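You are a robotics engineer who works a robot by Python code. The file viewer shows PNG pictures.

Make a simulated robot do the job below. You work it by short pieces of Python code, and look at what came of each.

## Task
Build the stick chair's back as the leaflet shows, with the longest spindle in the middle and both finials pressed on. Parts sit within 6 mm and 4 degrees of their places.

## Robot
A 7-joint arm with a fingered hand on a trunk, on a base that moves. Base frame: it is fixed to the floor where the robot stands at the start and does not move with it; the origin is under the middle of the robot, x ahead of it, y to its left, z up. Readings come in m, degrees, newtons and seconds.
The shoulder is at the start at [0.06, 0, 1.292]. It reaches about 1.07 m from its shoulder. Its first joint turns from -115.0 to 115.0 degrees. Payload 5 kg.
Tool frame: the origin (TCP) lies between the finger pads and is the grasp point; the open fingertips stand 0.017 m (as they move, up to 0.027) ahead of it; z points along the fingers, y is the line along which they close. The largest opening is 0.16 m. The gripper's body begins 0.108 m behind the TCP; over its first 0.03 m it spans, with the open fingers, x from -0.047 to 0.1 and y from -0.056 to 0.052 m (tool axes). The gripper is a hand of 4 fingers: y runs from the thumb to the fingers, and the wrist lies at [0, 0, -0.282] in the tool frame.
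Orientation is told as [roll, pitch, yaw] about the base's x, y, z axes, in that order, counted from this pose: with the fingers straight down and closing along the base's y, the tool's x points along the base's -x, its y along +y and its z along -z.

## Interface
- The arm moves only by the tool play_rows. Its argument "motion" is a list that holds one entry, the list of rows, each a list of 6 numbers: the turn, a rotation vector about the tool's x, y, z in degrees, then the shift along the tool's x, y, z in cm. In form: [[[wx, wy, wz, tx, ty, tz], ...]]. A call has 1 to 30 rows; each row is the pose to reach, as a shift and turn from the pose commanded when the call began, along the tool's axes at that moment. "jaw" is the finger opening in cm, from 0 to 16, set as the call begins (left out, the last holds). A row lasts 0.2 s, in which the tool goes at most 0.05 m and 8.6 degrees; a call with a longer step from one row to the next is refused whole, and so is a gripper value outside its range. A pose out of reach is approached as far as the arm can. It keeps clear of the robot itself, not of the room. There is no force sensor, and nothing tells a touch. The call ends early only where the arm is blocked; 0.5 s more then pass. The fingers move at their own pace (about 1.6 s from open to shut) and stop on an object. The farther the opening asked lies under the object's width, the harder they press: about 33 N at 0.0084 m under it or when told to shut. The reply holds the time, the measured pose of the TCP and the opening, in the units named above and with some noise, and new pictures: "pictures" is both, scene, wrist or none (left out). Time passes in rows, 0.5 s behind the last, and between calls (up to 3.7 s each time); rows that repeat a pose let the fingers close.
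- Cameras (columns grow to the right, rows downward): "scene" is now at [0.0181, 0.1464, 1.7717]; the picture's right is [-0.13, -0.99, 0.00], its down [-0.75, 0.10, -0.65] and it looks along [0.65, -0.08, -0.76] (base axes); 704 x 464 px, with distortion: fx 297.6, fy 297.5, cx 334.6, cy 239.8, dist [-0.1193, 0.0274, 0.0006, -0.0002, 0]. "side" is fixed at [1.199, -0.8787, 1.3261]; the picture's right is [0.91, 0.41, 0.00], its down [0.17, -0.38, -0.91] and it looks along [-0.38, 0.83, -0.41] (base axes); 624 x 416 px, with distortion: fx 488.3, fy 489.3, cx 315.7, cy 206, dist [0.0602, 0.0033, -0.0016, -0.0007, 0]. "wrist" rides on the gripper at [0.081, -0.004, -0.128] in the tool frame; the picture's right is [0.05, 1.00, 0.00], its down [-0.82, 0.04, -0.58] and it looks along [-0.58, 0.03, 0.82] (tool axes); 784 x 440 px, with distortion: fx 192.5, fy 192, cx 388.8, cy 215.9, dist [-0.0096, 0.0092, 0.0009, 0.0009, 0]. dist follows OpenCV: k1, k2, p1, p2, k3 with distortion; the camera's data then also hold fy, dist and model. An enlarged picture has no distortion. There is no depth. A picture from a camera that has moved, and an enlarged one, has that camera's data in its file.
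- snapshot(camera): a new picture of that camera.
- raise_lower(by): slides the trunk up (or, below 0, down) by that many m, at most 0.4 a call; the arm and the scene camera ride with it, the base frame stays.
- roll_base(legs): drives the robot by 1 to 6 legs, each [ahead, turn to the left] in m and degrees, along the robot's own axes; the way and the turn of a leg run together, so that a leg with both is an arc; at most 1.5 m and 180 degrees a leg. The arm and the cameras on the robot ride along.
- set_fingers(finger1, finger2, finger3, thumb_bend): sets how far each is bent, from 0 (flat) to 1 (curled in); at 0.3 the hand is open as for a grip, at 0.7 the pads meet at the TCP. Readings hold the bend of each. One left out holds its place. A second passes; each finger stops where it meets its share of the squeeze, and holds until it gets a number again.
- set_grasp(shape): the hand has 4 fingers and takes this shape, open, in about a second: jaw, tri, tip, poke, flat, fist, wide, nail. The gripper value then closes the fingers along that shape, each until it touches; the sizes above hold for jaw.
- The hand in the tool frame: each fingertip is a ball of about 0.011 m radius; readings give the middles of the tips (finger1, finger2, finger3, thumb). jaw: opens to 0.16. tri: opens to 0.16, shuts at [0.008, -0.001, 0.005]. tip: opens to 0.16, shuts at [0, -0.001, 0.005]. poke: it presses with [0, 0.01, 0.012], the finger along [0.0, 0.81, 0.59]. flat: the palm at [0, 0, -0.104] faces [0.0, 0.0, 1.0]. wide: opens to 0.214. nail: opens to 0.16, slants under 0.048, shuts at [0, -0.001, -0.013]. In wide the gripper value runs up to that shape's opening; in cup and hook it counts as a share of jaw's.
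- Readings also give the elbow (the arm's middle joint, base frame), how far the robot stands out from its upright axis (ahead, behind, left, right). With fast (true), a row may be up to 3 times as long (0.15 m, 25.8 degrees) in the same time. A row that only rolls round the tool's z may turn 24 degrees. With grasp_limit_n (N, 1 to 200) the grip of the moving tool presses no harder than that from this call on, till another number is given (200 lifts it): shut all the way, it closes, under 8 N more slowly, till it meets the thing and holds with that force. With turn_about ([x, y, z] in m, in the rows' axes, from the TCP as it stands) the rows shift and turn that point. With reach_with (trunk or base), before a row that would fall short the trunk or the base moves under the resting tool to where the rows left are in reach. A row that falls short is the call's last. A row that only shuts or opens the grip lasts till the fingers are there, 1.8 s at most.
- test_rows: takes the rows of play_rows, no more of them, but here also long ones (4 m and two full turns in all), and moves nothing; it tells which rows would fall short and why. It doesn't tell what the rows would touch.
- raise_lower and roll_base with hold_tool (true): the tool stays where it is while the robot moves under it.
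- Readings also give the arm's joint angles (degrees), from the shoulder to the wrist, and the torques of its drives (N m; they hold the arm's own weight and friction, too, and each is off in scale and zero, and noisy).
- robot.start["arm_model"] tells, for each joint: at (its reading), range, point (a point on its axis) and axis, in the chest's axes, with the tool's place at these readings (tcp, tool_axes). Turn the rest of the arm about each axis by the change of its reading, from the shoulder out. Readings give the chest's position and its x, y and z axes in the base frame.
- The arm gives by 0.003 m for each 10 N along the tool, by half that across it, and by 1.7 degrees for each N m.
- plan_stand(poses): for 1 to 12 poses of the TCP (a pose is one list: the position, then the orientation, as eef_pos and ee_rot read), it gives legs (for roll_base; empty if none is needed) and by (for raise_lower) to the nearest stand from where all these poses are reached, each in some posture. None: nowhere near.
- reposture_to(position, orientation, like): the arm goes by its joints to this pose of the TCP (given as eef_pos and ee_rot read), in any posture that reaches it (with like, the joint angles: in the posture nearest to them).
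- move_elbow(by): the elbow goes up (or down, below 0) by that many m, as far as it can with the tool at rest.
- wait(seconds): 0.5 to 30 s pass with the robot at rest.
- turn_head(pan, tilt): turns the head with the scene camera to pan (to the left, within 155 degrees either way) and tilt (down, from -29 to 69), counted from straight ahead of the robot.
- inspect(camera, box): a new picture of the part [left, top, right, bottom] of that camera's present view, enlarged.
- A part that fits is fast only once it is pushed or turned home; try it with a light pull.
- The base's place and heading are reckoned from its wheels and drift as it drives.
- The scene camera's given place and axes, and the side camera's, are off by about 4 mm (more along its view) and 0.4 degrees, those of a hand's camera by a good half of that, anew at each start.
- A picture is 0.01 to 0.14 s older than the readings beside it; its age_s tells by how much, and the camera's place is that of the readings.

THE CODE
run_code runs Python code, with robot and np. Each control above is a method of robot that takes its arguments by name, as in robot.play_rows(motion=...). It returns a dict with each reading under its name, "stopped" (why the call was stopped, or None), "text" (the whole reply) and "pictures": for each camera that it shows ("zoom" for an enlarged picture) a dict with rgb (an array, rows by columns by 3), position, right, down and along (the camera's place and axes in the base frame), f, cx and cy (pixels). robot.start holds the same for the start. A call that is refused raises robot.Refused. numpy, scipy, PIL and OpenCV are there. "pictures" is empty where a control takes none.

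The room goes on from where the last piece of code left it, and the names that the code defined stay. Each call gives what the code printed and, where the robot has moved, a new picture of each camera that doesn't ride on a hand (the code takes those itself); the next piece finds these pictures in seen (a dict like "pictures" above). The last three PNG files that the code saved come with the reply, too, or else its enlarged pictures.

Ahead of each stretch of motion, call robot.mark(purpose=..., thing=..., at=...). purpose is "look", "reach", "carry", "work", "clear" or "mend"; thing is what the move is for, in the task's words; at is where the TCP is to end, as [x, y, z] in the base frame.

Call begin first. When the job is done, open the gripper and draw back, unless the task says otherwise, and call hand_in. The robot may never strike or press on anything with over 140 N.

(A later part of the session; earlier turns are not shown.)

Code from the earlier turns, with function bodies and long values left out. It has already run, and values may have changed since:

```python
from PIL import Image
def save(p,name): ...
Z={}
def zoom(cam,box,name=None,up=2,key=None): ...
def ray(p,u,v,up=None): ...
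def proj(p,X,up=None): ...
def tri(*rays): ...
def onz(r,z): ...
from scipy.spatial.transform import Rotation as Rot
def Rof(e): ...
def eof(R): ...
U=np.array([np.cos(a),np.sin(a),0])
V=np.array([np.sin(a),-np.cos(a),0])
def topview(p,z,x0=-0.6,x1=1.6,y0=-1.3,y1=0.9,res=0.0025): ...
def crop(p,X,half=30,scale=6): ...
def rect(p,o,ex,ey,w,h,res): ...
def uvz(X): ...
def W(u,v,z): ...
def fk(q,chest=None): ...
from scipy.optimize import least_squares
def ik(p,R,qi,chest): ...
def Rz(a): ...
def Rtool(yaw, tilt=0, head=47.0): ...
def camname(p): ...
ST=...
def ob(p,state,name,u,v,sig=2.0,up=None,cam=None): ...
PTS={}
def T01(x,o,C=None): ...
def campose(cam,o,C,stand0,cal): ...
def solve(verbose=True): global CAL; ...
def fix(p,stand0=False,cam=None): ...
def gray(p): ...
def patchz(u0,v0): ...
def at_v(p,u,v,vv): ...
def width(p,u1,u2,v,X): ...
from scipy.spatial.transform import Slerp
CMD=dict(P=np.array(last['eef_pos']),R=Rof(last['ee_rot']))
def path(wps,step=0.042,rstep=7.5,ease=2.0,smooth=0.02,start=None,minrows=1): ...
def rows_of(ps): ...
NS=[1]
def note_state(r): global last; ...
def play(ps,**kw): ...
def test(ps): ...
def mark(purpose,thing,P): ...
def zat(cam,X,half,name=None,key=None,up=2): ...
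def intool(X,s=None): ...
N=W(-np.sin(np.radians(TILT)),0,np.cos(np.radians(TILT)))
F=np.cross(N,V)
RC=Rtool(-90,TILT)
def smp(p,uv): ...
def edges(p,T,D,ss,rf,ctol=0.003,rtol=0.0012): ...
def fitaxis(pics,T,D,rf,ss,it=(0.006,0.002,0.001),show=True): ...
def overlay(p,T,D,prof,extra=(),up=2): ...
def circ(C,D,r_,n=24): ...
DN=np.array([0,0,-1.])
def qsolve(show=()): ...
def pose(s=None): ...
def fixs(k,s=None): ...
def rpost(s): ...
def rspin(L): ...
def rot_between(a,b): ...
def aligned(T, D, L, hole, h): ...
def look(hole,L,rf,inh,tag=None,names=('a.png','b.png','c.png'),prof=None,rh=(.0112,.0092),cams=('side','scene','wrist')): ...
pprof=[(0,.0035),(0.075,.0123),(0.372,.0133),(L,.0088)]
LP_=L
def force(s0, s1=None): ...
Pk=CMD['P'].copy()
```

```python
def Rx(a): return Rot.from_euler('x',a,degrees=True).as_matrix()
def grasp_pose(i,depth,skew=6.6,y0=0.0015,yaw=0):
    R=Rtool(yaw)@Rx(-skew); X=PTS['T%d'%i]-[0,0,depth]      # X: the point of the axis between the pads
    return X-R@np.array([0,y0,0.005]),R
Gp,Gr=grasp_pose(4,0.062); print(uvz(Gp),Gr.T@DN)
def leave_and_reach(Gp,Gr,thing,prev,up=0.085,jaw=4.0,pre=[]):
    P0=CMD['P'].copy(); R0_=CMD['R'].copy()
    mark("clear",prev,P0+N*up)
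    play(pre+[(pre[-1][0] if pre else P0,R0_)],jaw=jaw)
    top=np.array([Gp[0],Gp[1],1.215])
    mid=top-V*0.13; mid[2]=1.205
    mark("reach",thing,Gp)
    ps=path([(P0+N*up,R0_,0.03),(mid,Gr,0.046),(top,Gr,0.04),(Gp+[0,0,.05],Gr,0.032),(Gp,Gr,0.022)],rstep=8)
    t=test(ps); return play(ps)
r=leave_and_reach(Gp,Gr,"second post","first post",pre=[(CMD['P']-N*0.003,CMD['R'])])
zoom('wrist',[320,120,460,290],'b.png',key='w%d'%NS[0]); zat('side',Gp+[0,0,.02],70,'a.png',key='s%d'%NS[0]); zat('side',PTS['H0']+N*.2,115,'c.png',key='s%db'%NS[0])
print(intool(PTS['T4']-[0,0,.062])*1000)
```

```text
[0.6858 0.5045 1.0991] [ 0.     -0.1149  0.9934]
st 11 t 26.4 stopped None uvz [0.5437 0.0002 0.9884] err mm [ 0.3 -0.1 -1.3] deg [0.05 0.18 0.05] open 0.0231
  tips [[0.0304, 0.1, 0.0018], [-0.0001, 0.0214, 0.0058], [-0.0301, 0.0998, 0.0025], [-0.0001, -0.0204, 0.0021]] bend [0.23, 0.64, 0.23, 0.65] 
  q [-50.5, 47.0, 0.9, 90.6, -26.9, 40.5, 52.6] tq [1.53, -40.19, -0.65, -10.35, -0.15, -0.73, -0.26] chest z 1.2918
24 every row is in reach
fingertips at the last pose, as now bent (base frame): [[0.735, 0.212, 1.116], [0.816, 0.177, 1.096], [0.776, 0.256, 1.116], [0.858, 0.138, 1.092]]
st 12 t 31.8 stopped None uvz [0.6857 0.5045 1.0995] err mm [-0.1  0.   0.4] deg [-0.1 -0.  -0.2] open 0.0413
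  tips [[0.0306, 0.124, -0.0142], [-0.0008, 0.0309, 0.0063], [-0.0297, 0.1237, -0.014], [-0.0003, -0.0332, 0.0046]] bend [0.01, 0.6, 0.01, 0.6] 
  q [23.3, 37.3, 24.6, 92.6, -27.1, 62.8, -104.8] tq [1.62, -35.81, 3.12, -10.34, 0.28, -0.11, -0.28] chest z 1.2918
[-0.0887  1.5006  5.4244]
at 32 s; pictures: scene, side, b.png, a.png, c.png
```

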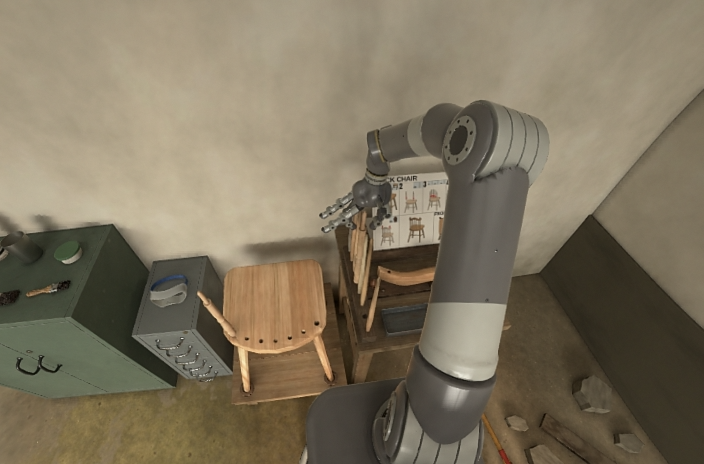

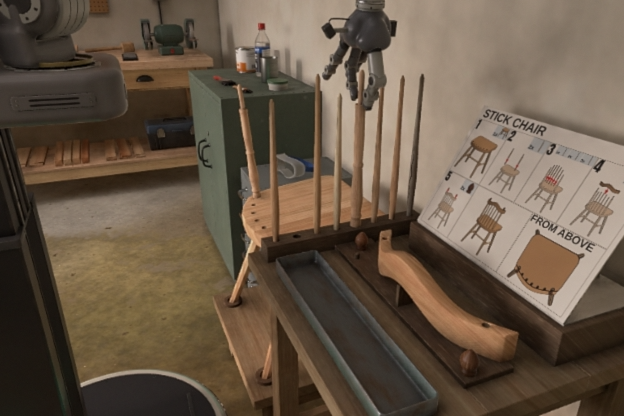

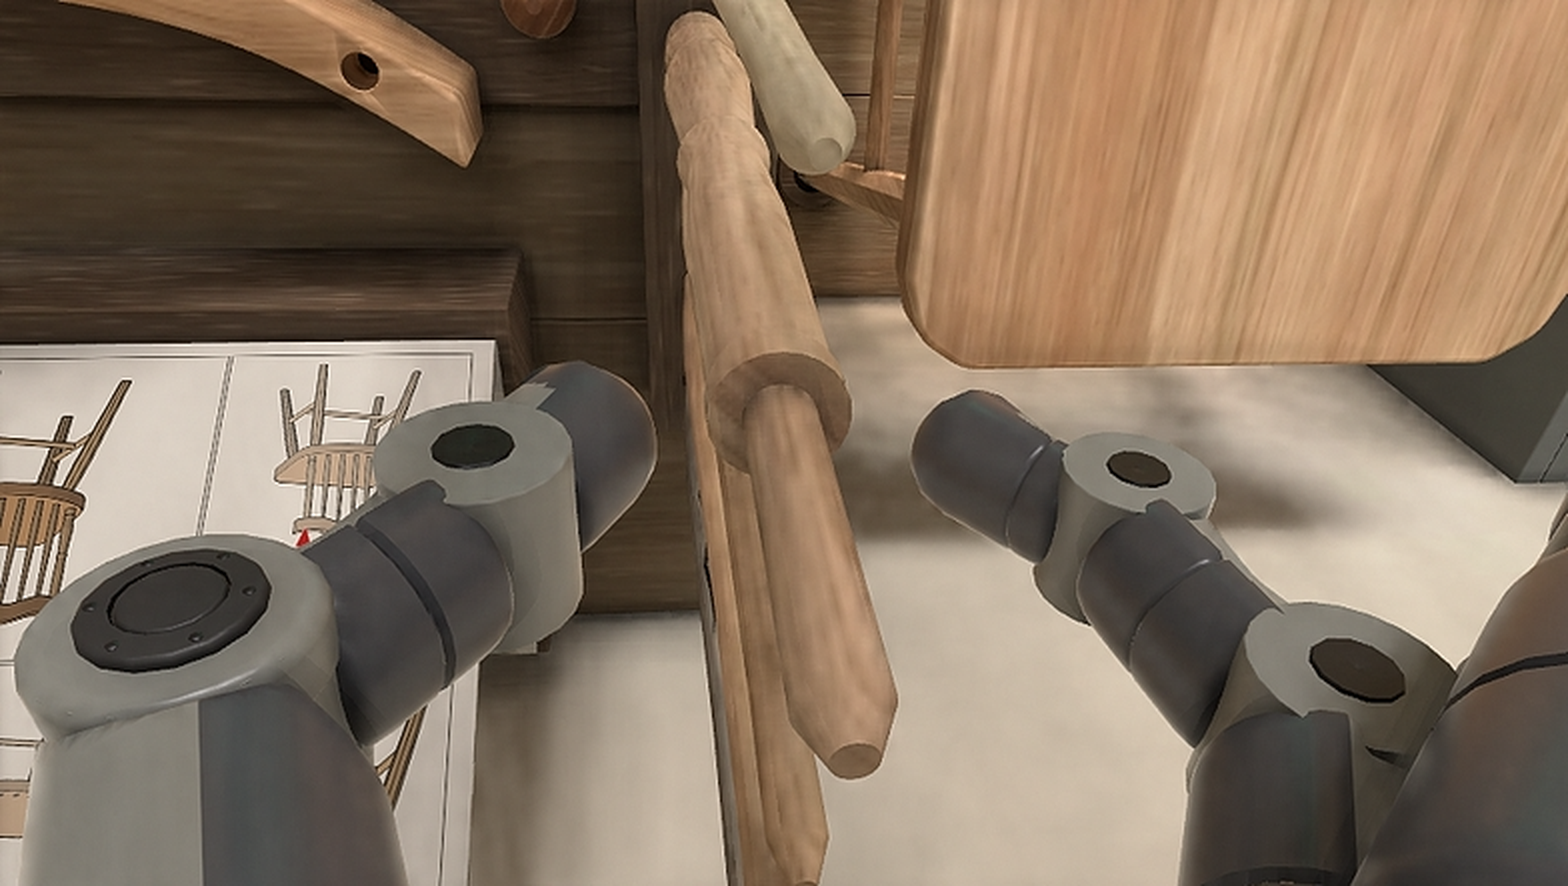

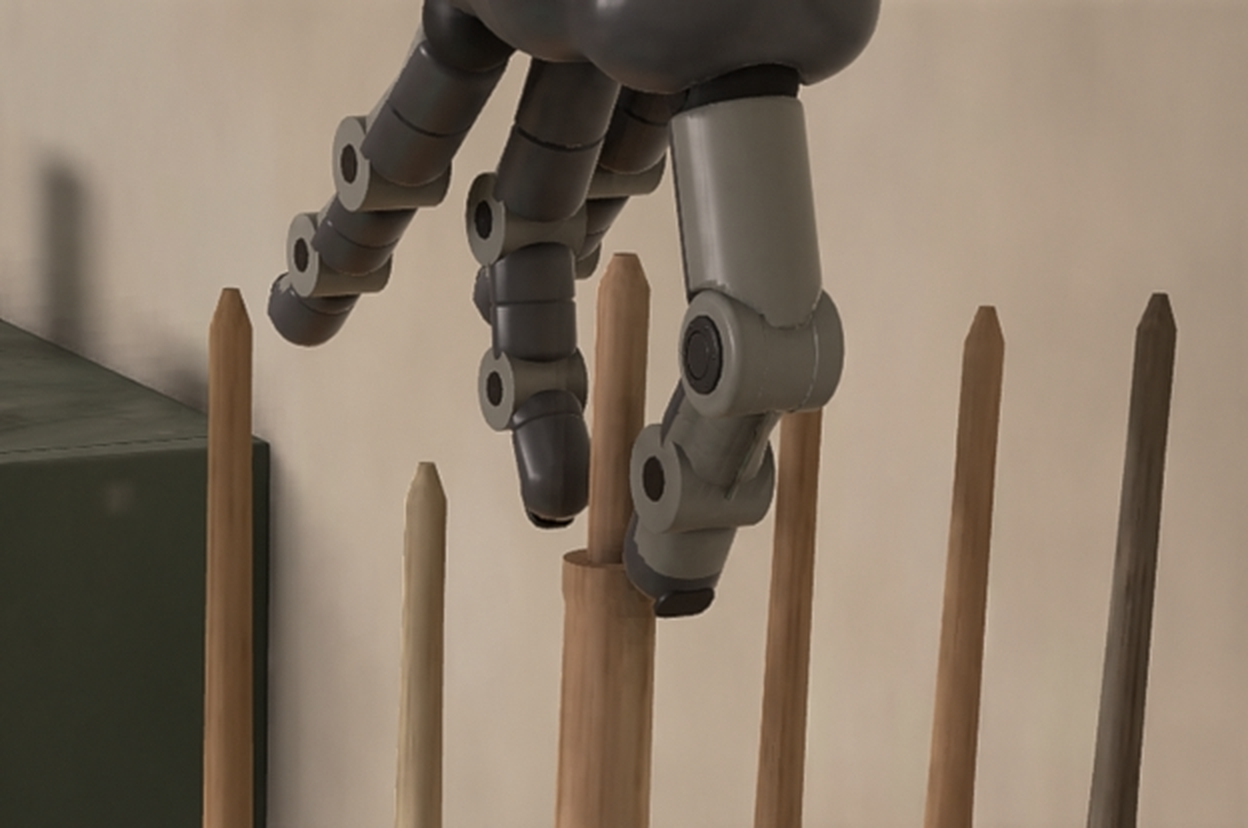

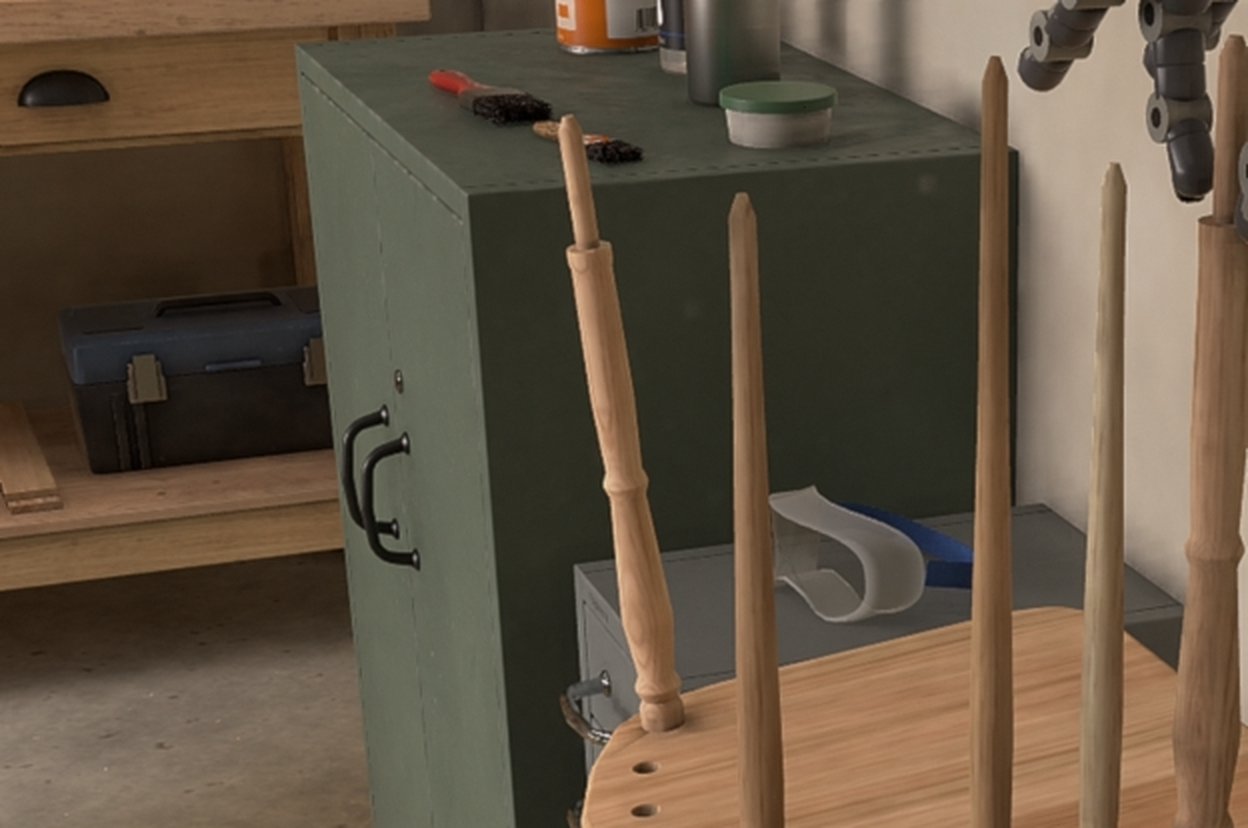

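```python
k=NS[0]
ob('w%d'%k,k,'T4',856,760);ob('w%d'%k,k,'T3',827,153);ob('w%d'%k,k,'RB',361,71)
for i,c in zip([2,3,4,6,7],[(231,290),(427,463),(625,255),(987,308),(1160,295)]): ob('s%d'%k,k,'T%d'%i,*c)
qsolve(['T2','T3','T4','T5','T6','H0','H6','wrist']); print(intool(PTS['T4']-[0,0,.062])*1000)
def standing(i,Lv,rf,cams=('side','scene')):
    h=PTS['H%d'%i]; pics=[fix(zat(c,h+N*.19,{'side':115,'scene':65}[c])) for c in cams]
    T,D,E=fitaxis(pics,h+N*Lv,-N,rf,np.arange(0.018,Lv-.004,0.004),it=(0.009,0.004,0.0015,0.001))
    X=T+D*((h-T)@N/(D@N))-h; o=T-h
    print(' stick',i,'top f,v mm',np.round([o@F*1000,o@V*1000],1),'at seat',np.round([X@F*1000,X@V*1000],1)); return T,D
standing(0,0.372,rpost)
def fetch(hole,L,inh,thing,h=0.012):
    r=play([(CMD['P'],CMD['R'])],jaw=0)
    P0=CMD['P'].copy();R0_=CMD['R'].copy()
    Rt=rot_between(RC@inh[1],-N)@RC; Pt=hole+N*h-Rt@(inh[0]+inh[1]*L)
    up=P0+[0,0,0.065]; out=up-V*0.085-U*0.02
    fr=Slerp([0,1],Rot.from_matrix([R0_,Rt]))
    ps=path([(P0+[0,0,.035],R0_,0.018),(up,R0_,0.025),(out,fr(0.3).as_matrix(),0.035),(Pt+N*0.035,Rt,0.04),(Pt,Rt,0.015)],ease=2.2,rstep=8)
    test(ps); mark("carry",thing,Pt-N*(h+0.032)); return play(ps)
inh=(np.array([0.0002,0.0096,-0.0572]),np.array([-0.012,-0.117,0.993])); inh=(inh[0],inh[1]/np.linalg.norm(inh[1]))
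r=fetch(PTS['H6'],LP_,inh,"second post")
T,D,inh=look(PTS['H6'],LP_,rpost,inh,prof=pprof,cams=('scene','wrist'))
zoom('wrist',[320,120,460,290],'c.png')
```

```text
rms 0.5402621711486437 []
wrist [-0.7217 -0.9706 -4.4993] [-0.0626 -0.0833 -0.0695]
H0 [0.5755 0.0008 0.6782] [0.8 0.8 1.5]
H6 [0.5769 0.3293 0.6784] [0.8 0.8 1.7]
T2 [0.5822 0.5027 1.1541] [0.7 1.  0.7]
T3 [0.634  0.5027 1.1101] [0.5 0.7 0.7]
T4 [0.6862 0.5024 1.1568] [0.6 0.8 0.7]
T5 [0.7372 0.5022 1.1378] [0.9 1.1 1. ]
T6 [0.7893 0.502  1.1377] [0.8 1.1 0.9]
[-0.5011  1.5669  4.8789]
  fit [(59, 0.0, 0.1), (59, -0.0, 0.04)]
 stick 0 top f,v mm [-5.1  0.9] at seat [-0.5  0.3]
st 13 t 33.5 stopped None uvz [0.6858 0.5047 1.099 ] err mm [ 0.   0.2 -0.1] deg [-0.2 -0.  -0.2] open 0.0087
  tips [[0.0306, 0.1153, -0.0072], [-0.0003, 0.0125, 0.0052], [-0.0302, 0.116, -0.0064], [0.0, -0.0174, 0.0027]] bend [0.08, 0.69, 0.08, 0.67] 
  q [23.3, 37.3, 24.5, 92.6, -27.1, 62.8, -104.8] tq [1.08, -36.03, 3.06, -11.08, 0.28, -0.11, -0.33] chest z 1.2917
19 every row is in reach
fingertips at the last pose, as now bent (base frame): [[0.665, 0.274, 1.065], [0.62, 0.182, 1.03], [0.709, 0.233, 1.064], [0.6, 0.161, 1.027]]
st 14 t 37.8 stopped None uvz [0.5412 0.3286 1.0331] err mm [-0.5 -0.2 -1.2] deg [-0.18 -0.22  0.1 ] open 0.0088
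  tips [[0.0307, 0.0935, 0.0044], [-0.0003, 0.0125, 0.0052], [-0.0297, 0.0947, 0.005], [-0.0005, -0.0158, 0.0026]] bend [0.28, 0.69, 0.27, 0.67] 
  q [-19.7, 22.6, 1.1, 128.5, -17.9, 20.9, 26.1] tq [1.37, -27.46, -0.18, -8.3, -0.07, -1.01, -0.3] chest z 1.2918
  fit [(35, 0.4, 0.51), (64, -0.13, 0.51), (34, -0.11, 0.18), (64, 0.03, 0.06)]
  foot f,v,n mm [-9.17 -1.79 10.91] axis at seat [-9.33 -1.77] lean err deg f,v [ 0.86 -0.12] in tool [ 0.0025  0.0069 -0.0575] [-0.011  -0.1281  0.9917]
at 38 s; pictures: scene, side, a.png, b.png, c.png
```

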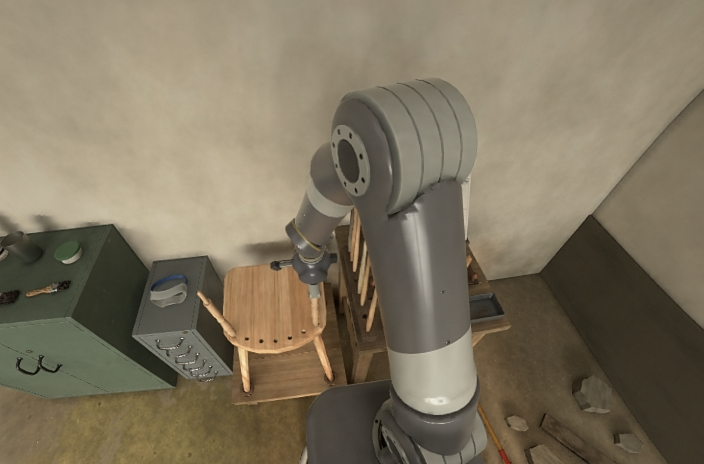

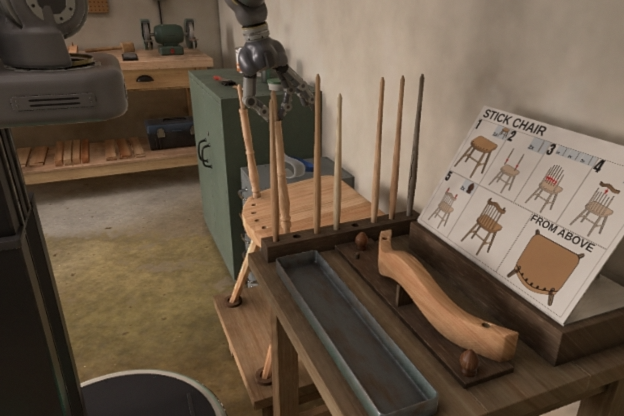

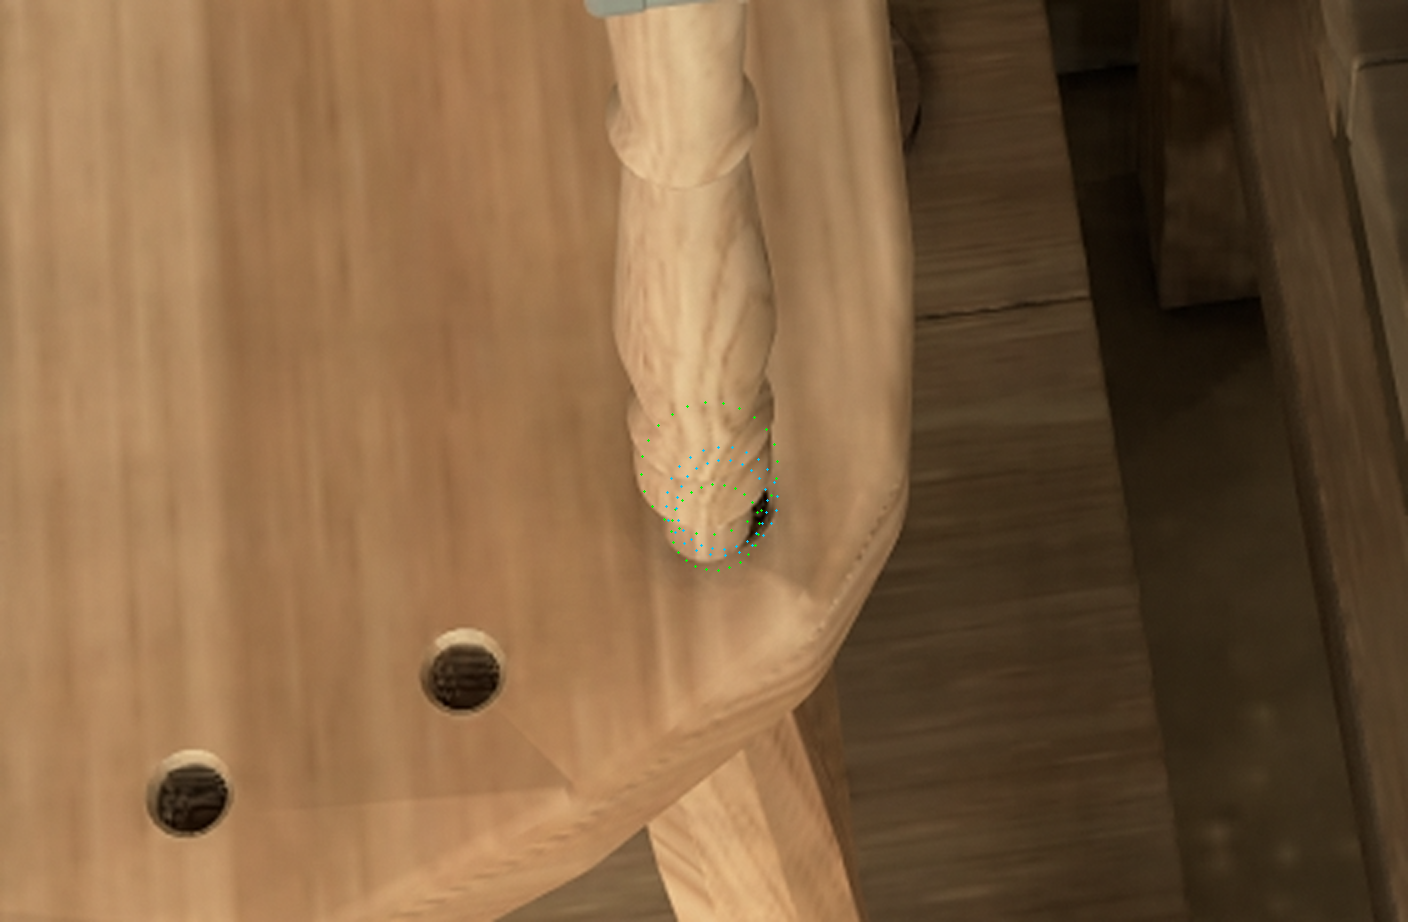

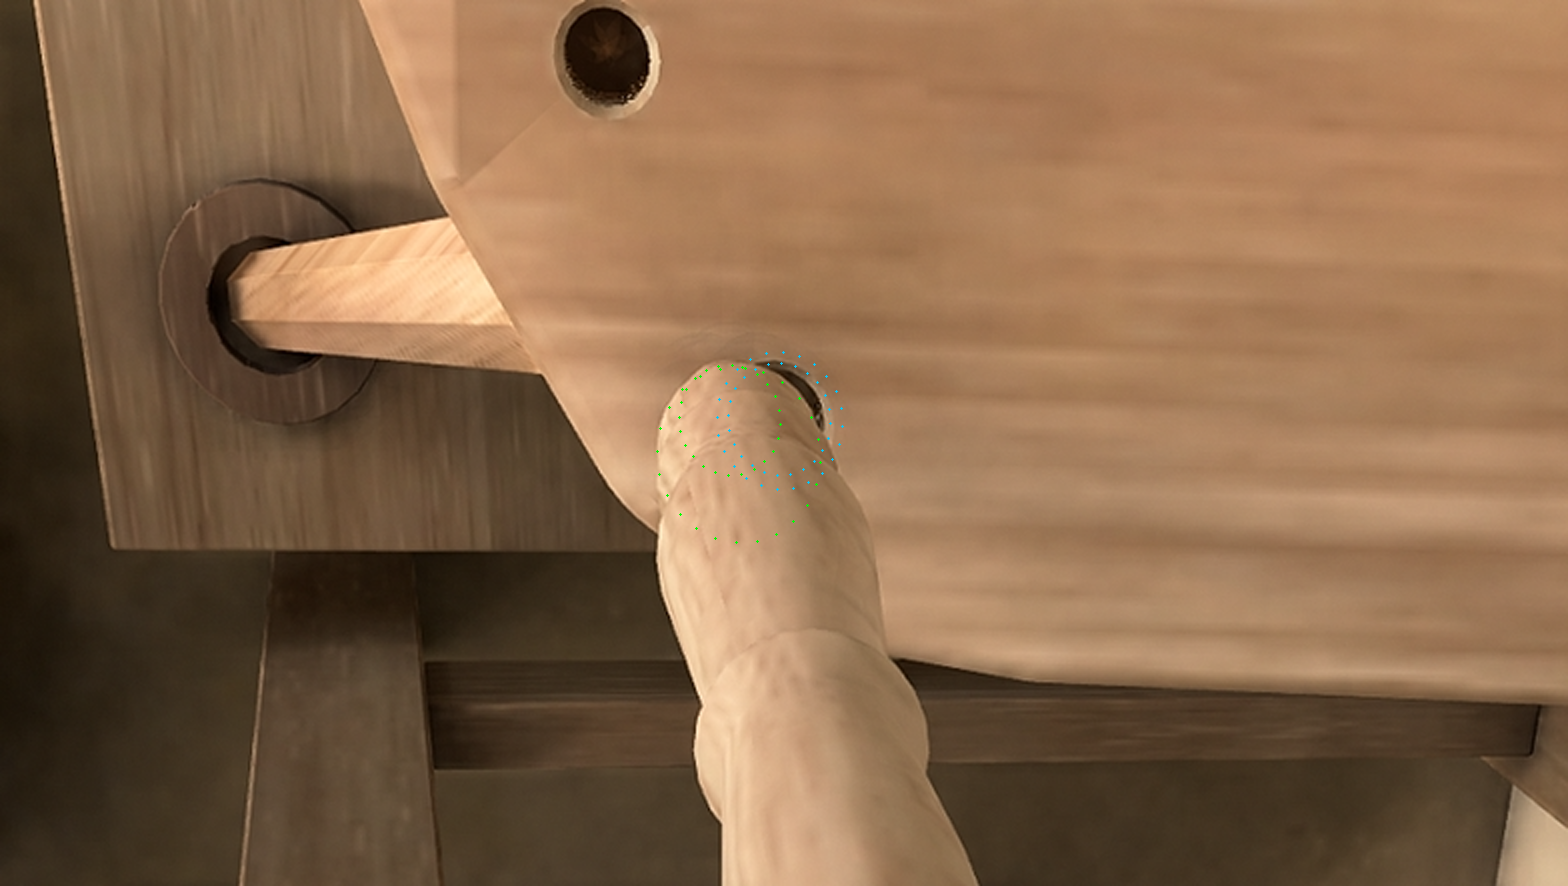

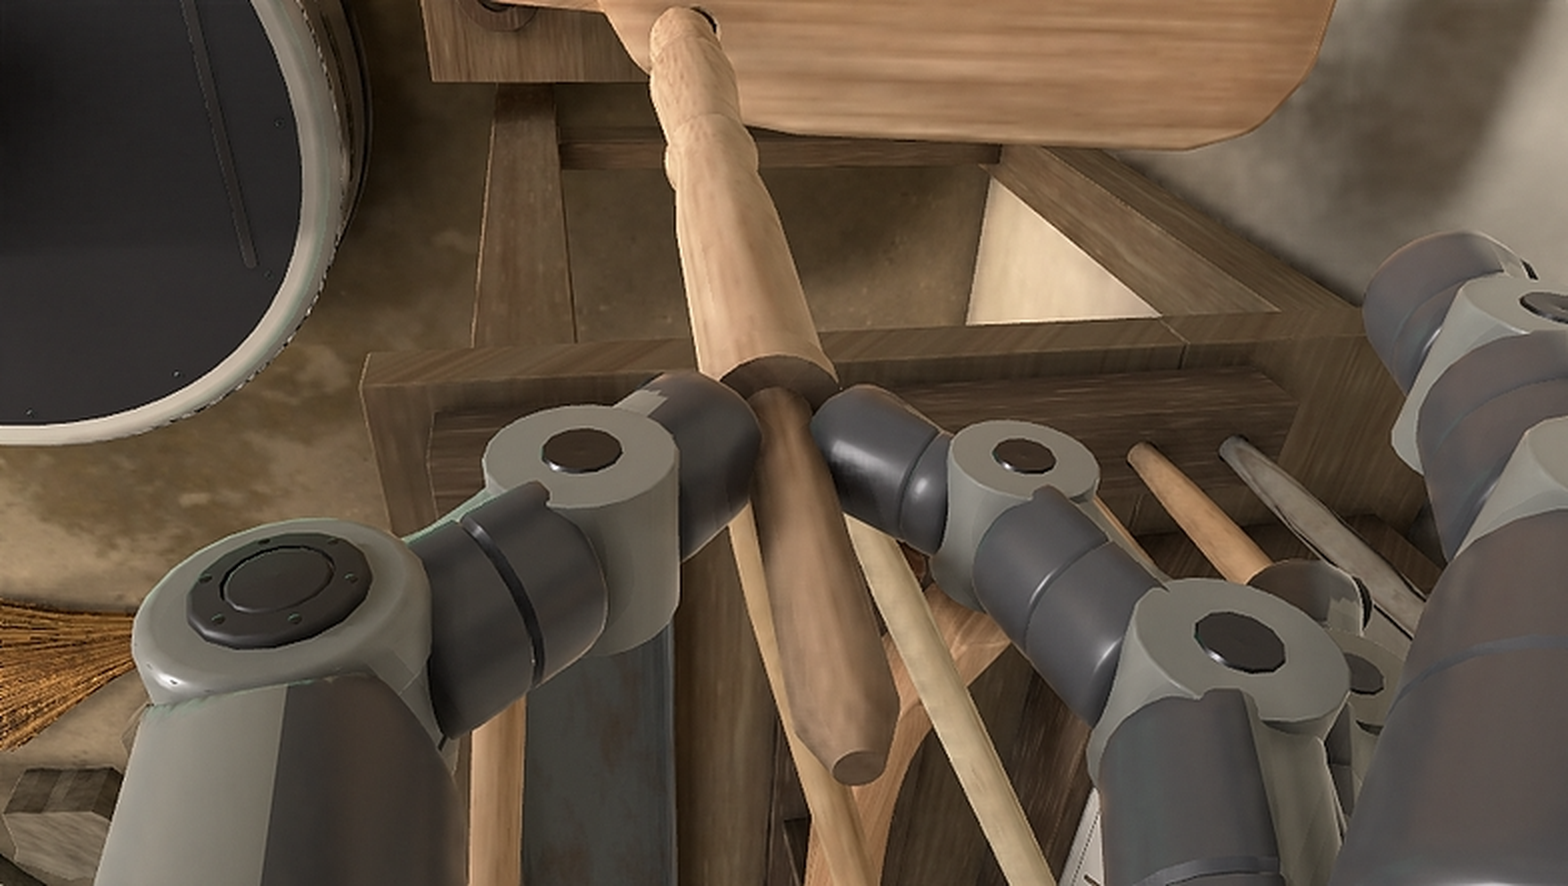

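```python
def fitaxis(pics,T,D,rf,ss,it=(0.006,0.002,0.001),show=True,anchor=None):
    for ctol in it:
        E=[(k,)+e for k,p in enumerate(pics) for e in edges(p,T,D,[s for s in ss if p.get('sr',(0,9))[0]<=s<=p.get('sr',(0,9))[1]],rf,ctol)]
        a=np.cross(D,[1,0,0.]);a/=np.linalg.norm(a);b=np.cross(D,a)
        wt=np.array([{'side':0.5}.get(camname(pics[e[0]]),1.) for e in E])
        def f(x):
            T2=T+x[0]*a+x[1]*b; D2=D+x[2]*a+x[3]*b; res=[]
            for k,s,o,d,_,_ in E:
                n=np.cross(d,D2); res.append((T2-o)@n/np.linalg.norm(n)*1000)
            res=np.array(res)*wt
            if anchor is not None:
                e=np.cross(anchor-T2,D2)*1000; res=np.r_[res,np.tile(e*0.3,12)]
            return res
        so=least_squares(f,np.zeros(4),loss='cauchy',f_scale=0.3,x_scale=.001); x=so.x
        T=T+x[0]*a+x[1]*b; D=D+x[2]*a+x[3]*b; D/=np.linalg.norm(D)
    if show:
        ks=np.array([e[0] for e in E]); fu=so.fun[:len(E)]/wt
        print('  fit',[(camname(pics[k]),int((ks==k).sum()),round(float(np.median(fu[ks==k])),2),round(float(np.median(abs(fu[ks==k]))),2)) for k in range(len(pics)) if (ks==k).any()])
    return T,D,E
def look(hole,L,rf,inh,prof=None,rh=(.0112,.0092),sr=dict(),cams=('side','scene','wrist'),it=(0.005,0.003,0.0015,0.001)):
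    Pp,Rr=pose(); T=Pp+Rr@inh[0]; D=Rr@inh[1]; k=str(NS[0]); keys=[]
    if 'side' in cams: zat('side',hole+N*.03,45,key='s'+k); zat('side',hole+N*.21,115,key='s'+k+'b'); keys+=['s'+k,'s'+k+'b']
    if 'scene' in cams: zat('scene',hole+N*.03,35,key='c'+k); zat('scene',hole+N*.22,65,key='c'+k+'b'); keys+=['c'+k,'c'+k+'b']
    zat('wrist',hole+N*.02,60,key='w'+k); zoom('wrist',[320,120,460,290],key='w'+k+'b'); keys+=['w'+k,'w'+k+'b']
    smax=min(L,(T-hole)@N)-0.002; pics=[fixs(q) for q in keys]
    for p in pics: p['sr']=sr.get(camname(p),(0.18,9) if camname(p)=='scene' else (0,9))
    tp=ST[NS[0]]['tips']; anchor=Pp+Rr@((tp[1]+tp[3])/2+[0,0.0012,0])
    T,D,E=fitaxis(pics,T,D,rf,np.arange(0.018,smax,0.004),it=it,anchor=anchor)
    Ft=T+D*L; off=Ft-hole; X=T+D*((hole-T)@N/(D@N))-hole
    print('  foot f,v,n mm',np.round(np.array([off@F,off@V,off@N])*1000,2),'axis at seat',np.round(np.array([X@F,X@V])*1000,2),'lean err deg f,v',np.round(np.degrees([-D@F,-D@V]),2),'in tool',Rr.T@(T-Pp),Rr.T@D)
    prof=prof or [(0,.003),(L,rf(L-0.005))]; ims=[]
    for q in [q for q in keys if q[-1]!='b']:
        p=fixs(q); im=overlay(p,T,D,prof,[circ(hole,N,rh[0]),circ(hole-N*.002,N,rh[1])],up=3); u,v=proj(p,hole+N*.015,3)[0].astype(int)
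        im=np.pad(im,((300,300),(300,300),(0,0))); ims.append(im[v:v+600,u+50:u+550])
    Image.fromarray(np.hstack(ims)).save('a.png')
    return T,D,(Rr.T@(T-Pp),Rr.T@D)
ob('w14',14,'H5',607,59); qsolve(['H5','H6'])
T,D,inh=look(PTS['H6'],LP_,rpost,inh,prof=pprof,sr=dict(side=(0.22,0.34)))
```

```text
rms 0.5468579029983142 []
H5 [0.5488 0.2748 0.6768] [0.7 0.8 2.4]
H6 [0.5767 0.3292 0.6782] [0.8 0.8 1.7]
  fit [('wrist', 17, 0.68, 0.69), ('wrist', 64, 0.47, 0.65), ('scene', 33, 0.04, 0.16), ('scene', 33, -0.12, 0.25), ('wrist', 33, 0.01, 0.09), ('wrist', 64, 0.06, 0.11)]
  foot f,v,n mm [-8.58 -2.73 11.02] axis at seat [-8.76 -2.83] lean err deg f,v [0.96 0.52] in tool [-0.0011  0.0079 -0.0574] [-0.     -0.1302  0.9915]
at 38 s; pictures: a.png
```

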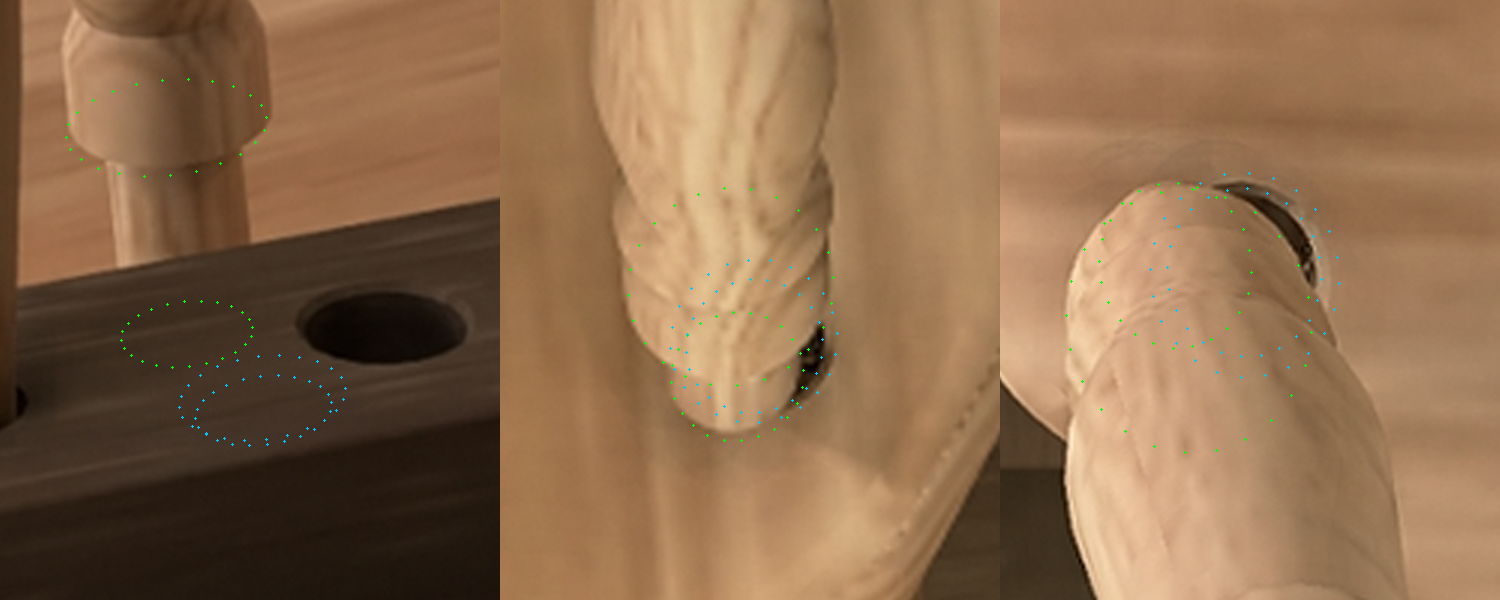

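```python
_camname=camname
def camname(p): return p.get('cam') or _camname(p)
_fix=fix
def fix(p,stand0=False,cam=None):
    if isinstance(p,str): p=Z[p]
    c=cam or camname(p); q=_fix(p,stand0,c); q['cam']=c; return q
def insert(T,D,L,hole,depth,thing,dhole=np.zeros(3),h=0.005):
    s0=NS[0]; Pn,Rn=aligned(T,D,L,hole+dhole,h)
    mark("work",thing,Pn-N*(h+depth))
    ps=path([(Pn,Rn,0.005),(Pn-N*0.002,Rn,0.002),(Pn-N*(h+0.005),Rn,0.004),(Pn-N*(h+depth),Rn,0.008)],ease=1.0,rstep=1.5); print(len(ps))
    r=play(ps); force(s0); return r
r=insert(T,D,LP_,PTS['H6'],0.036,"second post",dhole=-F*0.0004)
T,D,inh=look(PTS['H6'],LP_,rpost,inh,prof=pprof,sr=dict(side=(0.22,0.34)))
```

```text
10
st 15 t 40.5 stopped stopped in row 10: the arm was blocked; the commanded pose is now the measured one uvz [0.5544 0.3266 1.0219] err mm [ 6.1 -1.7 34.2] deg [0.44 1.32 0.33] open 0.0099
  tips [[0.0307, 0.0935, 0.0044], [-0.0003, 0.0125, 0.0052], [-0.0297, 0.0947, 0.005], [0.0003, -0.0132, 0.001]] bend [0.28, 0.69, 0.27, 0.68] 
  q [-22.7, 24.7, -1.8, 128.3, -18.6, 15.9, 29.8] tq [1.11, -23.5, -0.78, -5.78, -0.04, -0.49, -0.31] chest z 1.2915
clock: 40.5
eef_pos: [0.617, 0.1827, 1.0219]
ee_rot: [14.2, 0.6, -42.6]
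opening: 0.0099
shape: tip
bend: [0.28, 0.69, 0.27, 0.68]
fingertips: [[0.0307, 0.0935, 0.0044], [-0.0003, 0.0125, 0.0052], [-0.0297, 0.0947, 0.005], [0.0003, -0.0132, 0.001]]
joint angles: [-22.7, 24.7, -1.8, 128.3, -18.6, 15.9, 29.8]
joint torques: [1.11, -23.5, -0.78, -5.78, -0.04, -0.49, -0.31]
elbow: [0.4851, -0.0662, 1.6277]
joints allow a turn about the tool's z of: [230.0, -240.0]
trunk travel left (down, up): [-0.902, 0.088]
robot x, y, heading: [0.3675, -0.2949, 45.8]
stands out: [0.62, 0.302, 0.345, 0.345]
chest position: [0.3705, -0.2928, 1.2915]
chest axes: [[0.6927, 0.7213, 0.0004], [-0.7213, 0.6927, 0.0], [-0.0003, -0.0003, 1.0]]
head pan, tilt: [-7.4, 49.1]
stopped in row 10: the arm was blocked; the commanded pose is now the measured one
  give f,v,n mm [ 9.8 -1.5 34.6] dtq [-0.26  3.96 -0.6   2.52  0.03  0.52 -0.01]
  fit [('side', 11, 0.91, 0.91), ('side', 25, 0.91, 0.91), ('scene', 31, -0.01, 0.09), ('scene', 33, -0.11, 0.26), ('wrist', 34, -0.03, 0.12), ('wrist', 64, 0.08, 0.11)]
  foot f,v,n mm [24.82 -5.15 -0.94] axis at seat [24.77 -5.13] lean err deg f,v [-2.87  0.73] in tool [-0.0019  0.0047 -0.0578] [ 0.0014 -0.1066  0.9943]
at 40 s; pictures: scene, side, a.png
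```

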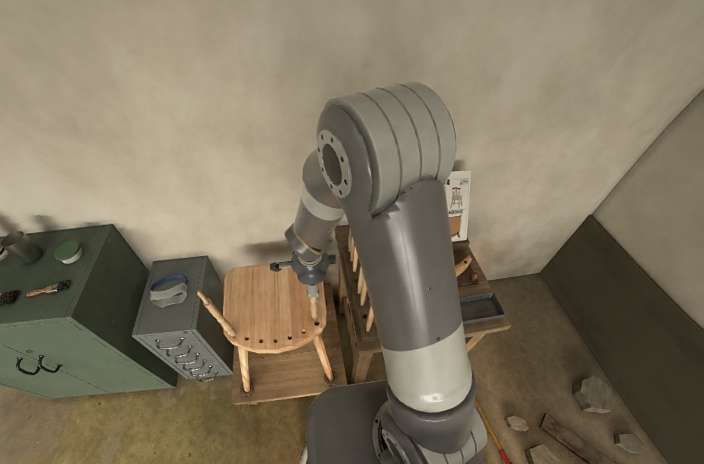

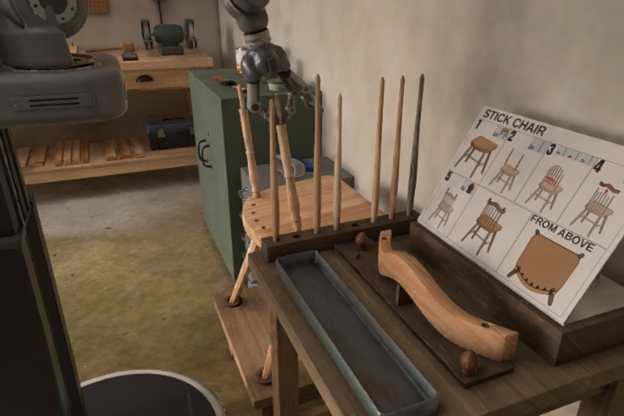

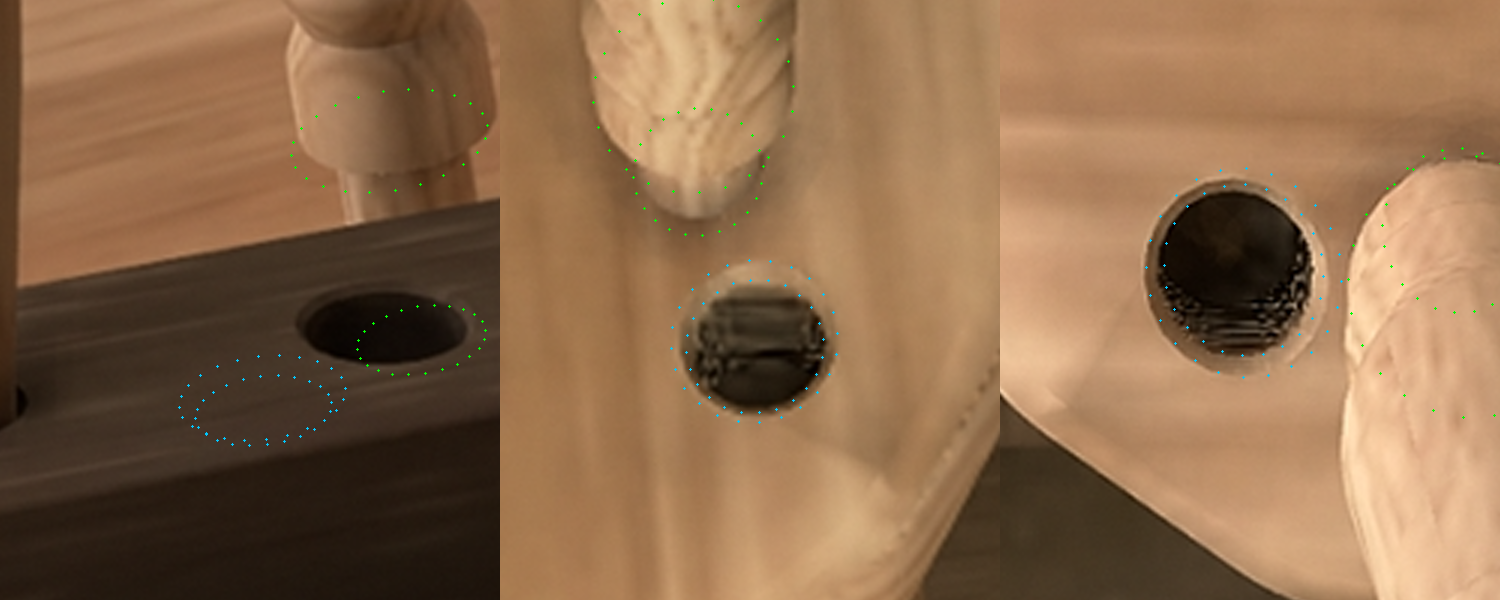

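```python
CMD['P']=ST[15]['P'].copy(); CMD['R']=ST[15]['R'].copy(); ST[15]['CP']=CMD['P'].copy(); ST[15]['CR']=CMD['R'].copy()
_play=play
def play(ps,**kw):
    r=_play(ps,**kw)
    if r['stopped'] and 'commanded pose is now' in r['stopped']:
        s=ST[NS[0]]; CMD['P']=s['P'].copy(); CMD['R']=s['R'].copy()
    return r
zoom('wrist',[320,120,460,290],'b.png',key='w15b'); zat('side',CMD['P'],60,'c.png',key='s15c')
p=fix(zoom('scene',[220,300,335,365])); im=overlay(p,T,D,[],[circ(PTS['H%d'%i],N,.0105 if i in(0,6) else .009) for i in range(7)]); Image.fromarray(im).save('a.png')
standing(0,0.372,rpost)
```

```text
fit [('side', 59, -0.0, 0.1), ('scene', 59, -0.0, 0.05)]
 stick 0 top f,v mm [-5.1  1.2] at seat [-0.6  0.5]
at 40 s; pictures: b.png, c.png, a.png
```

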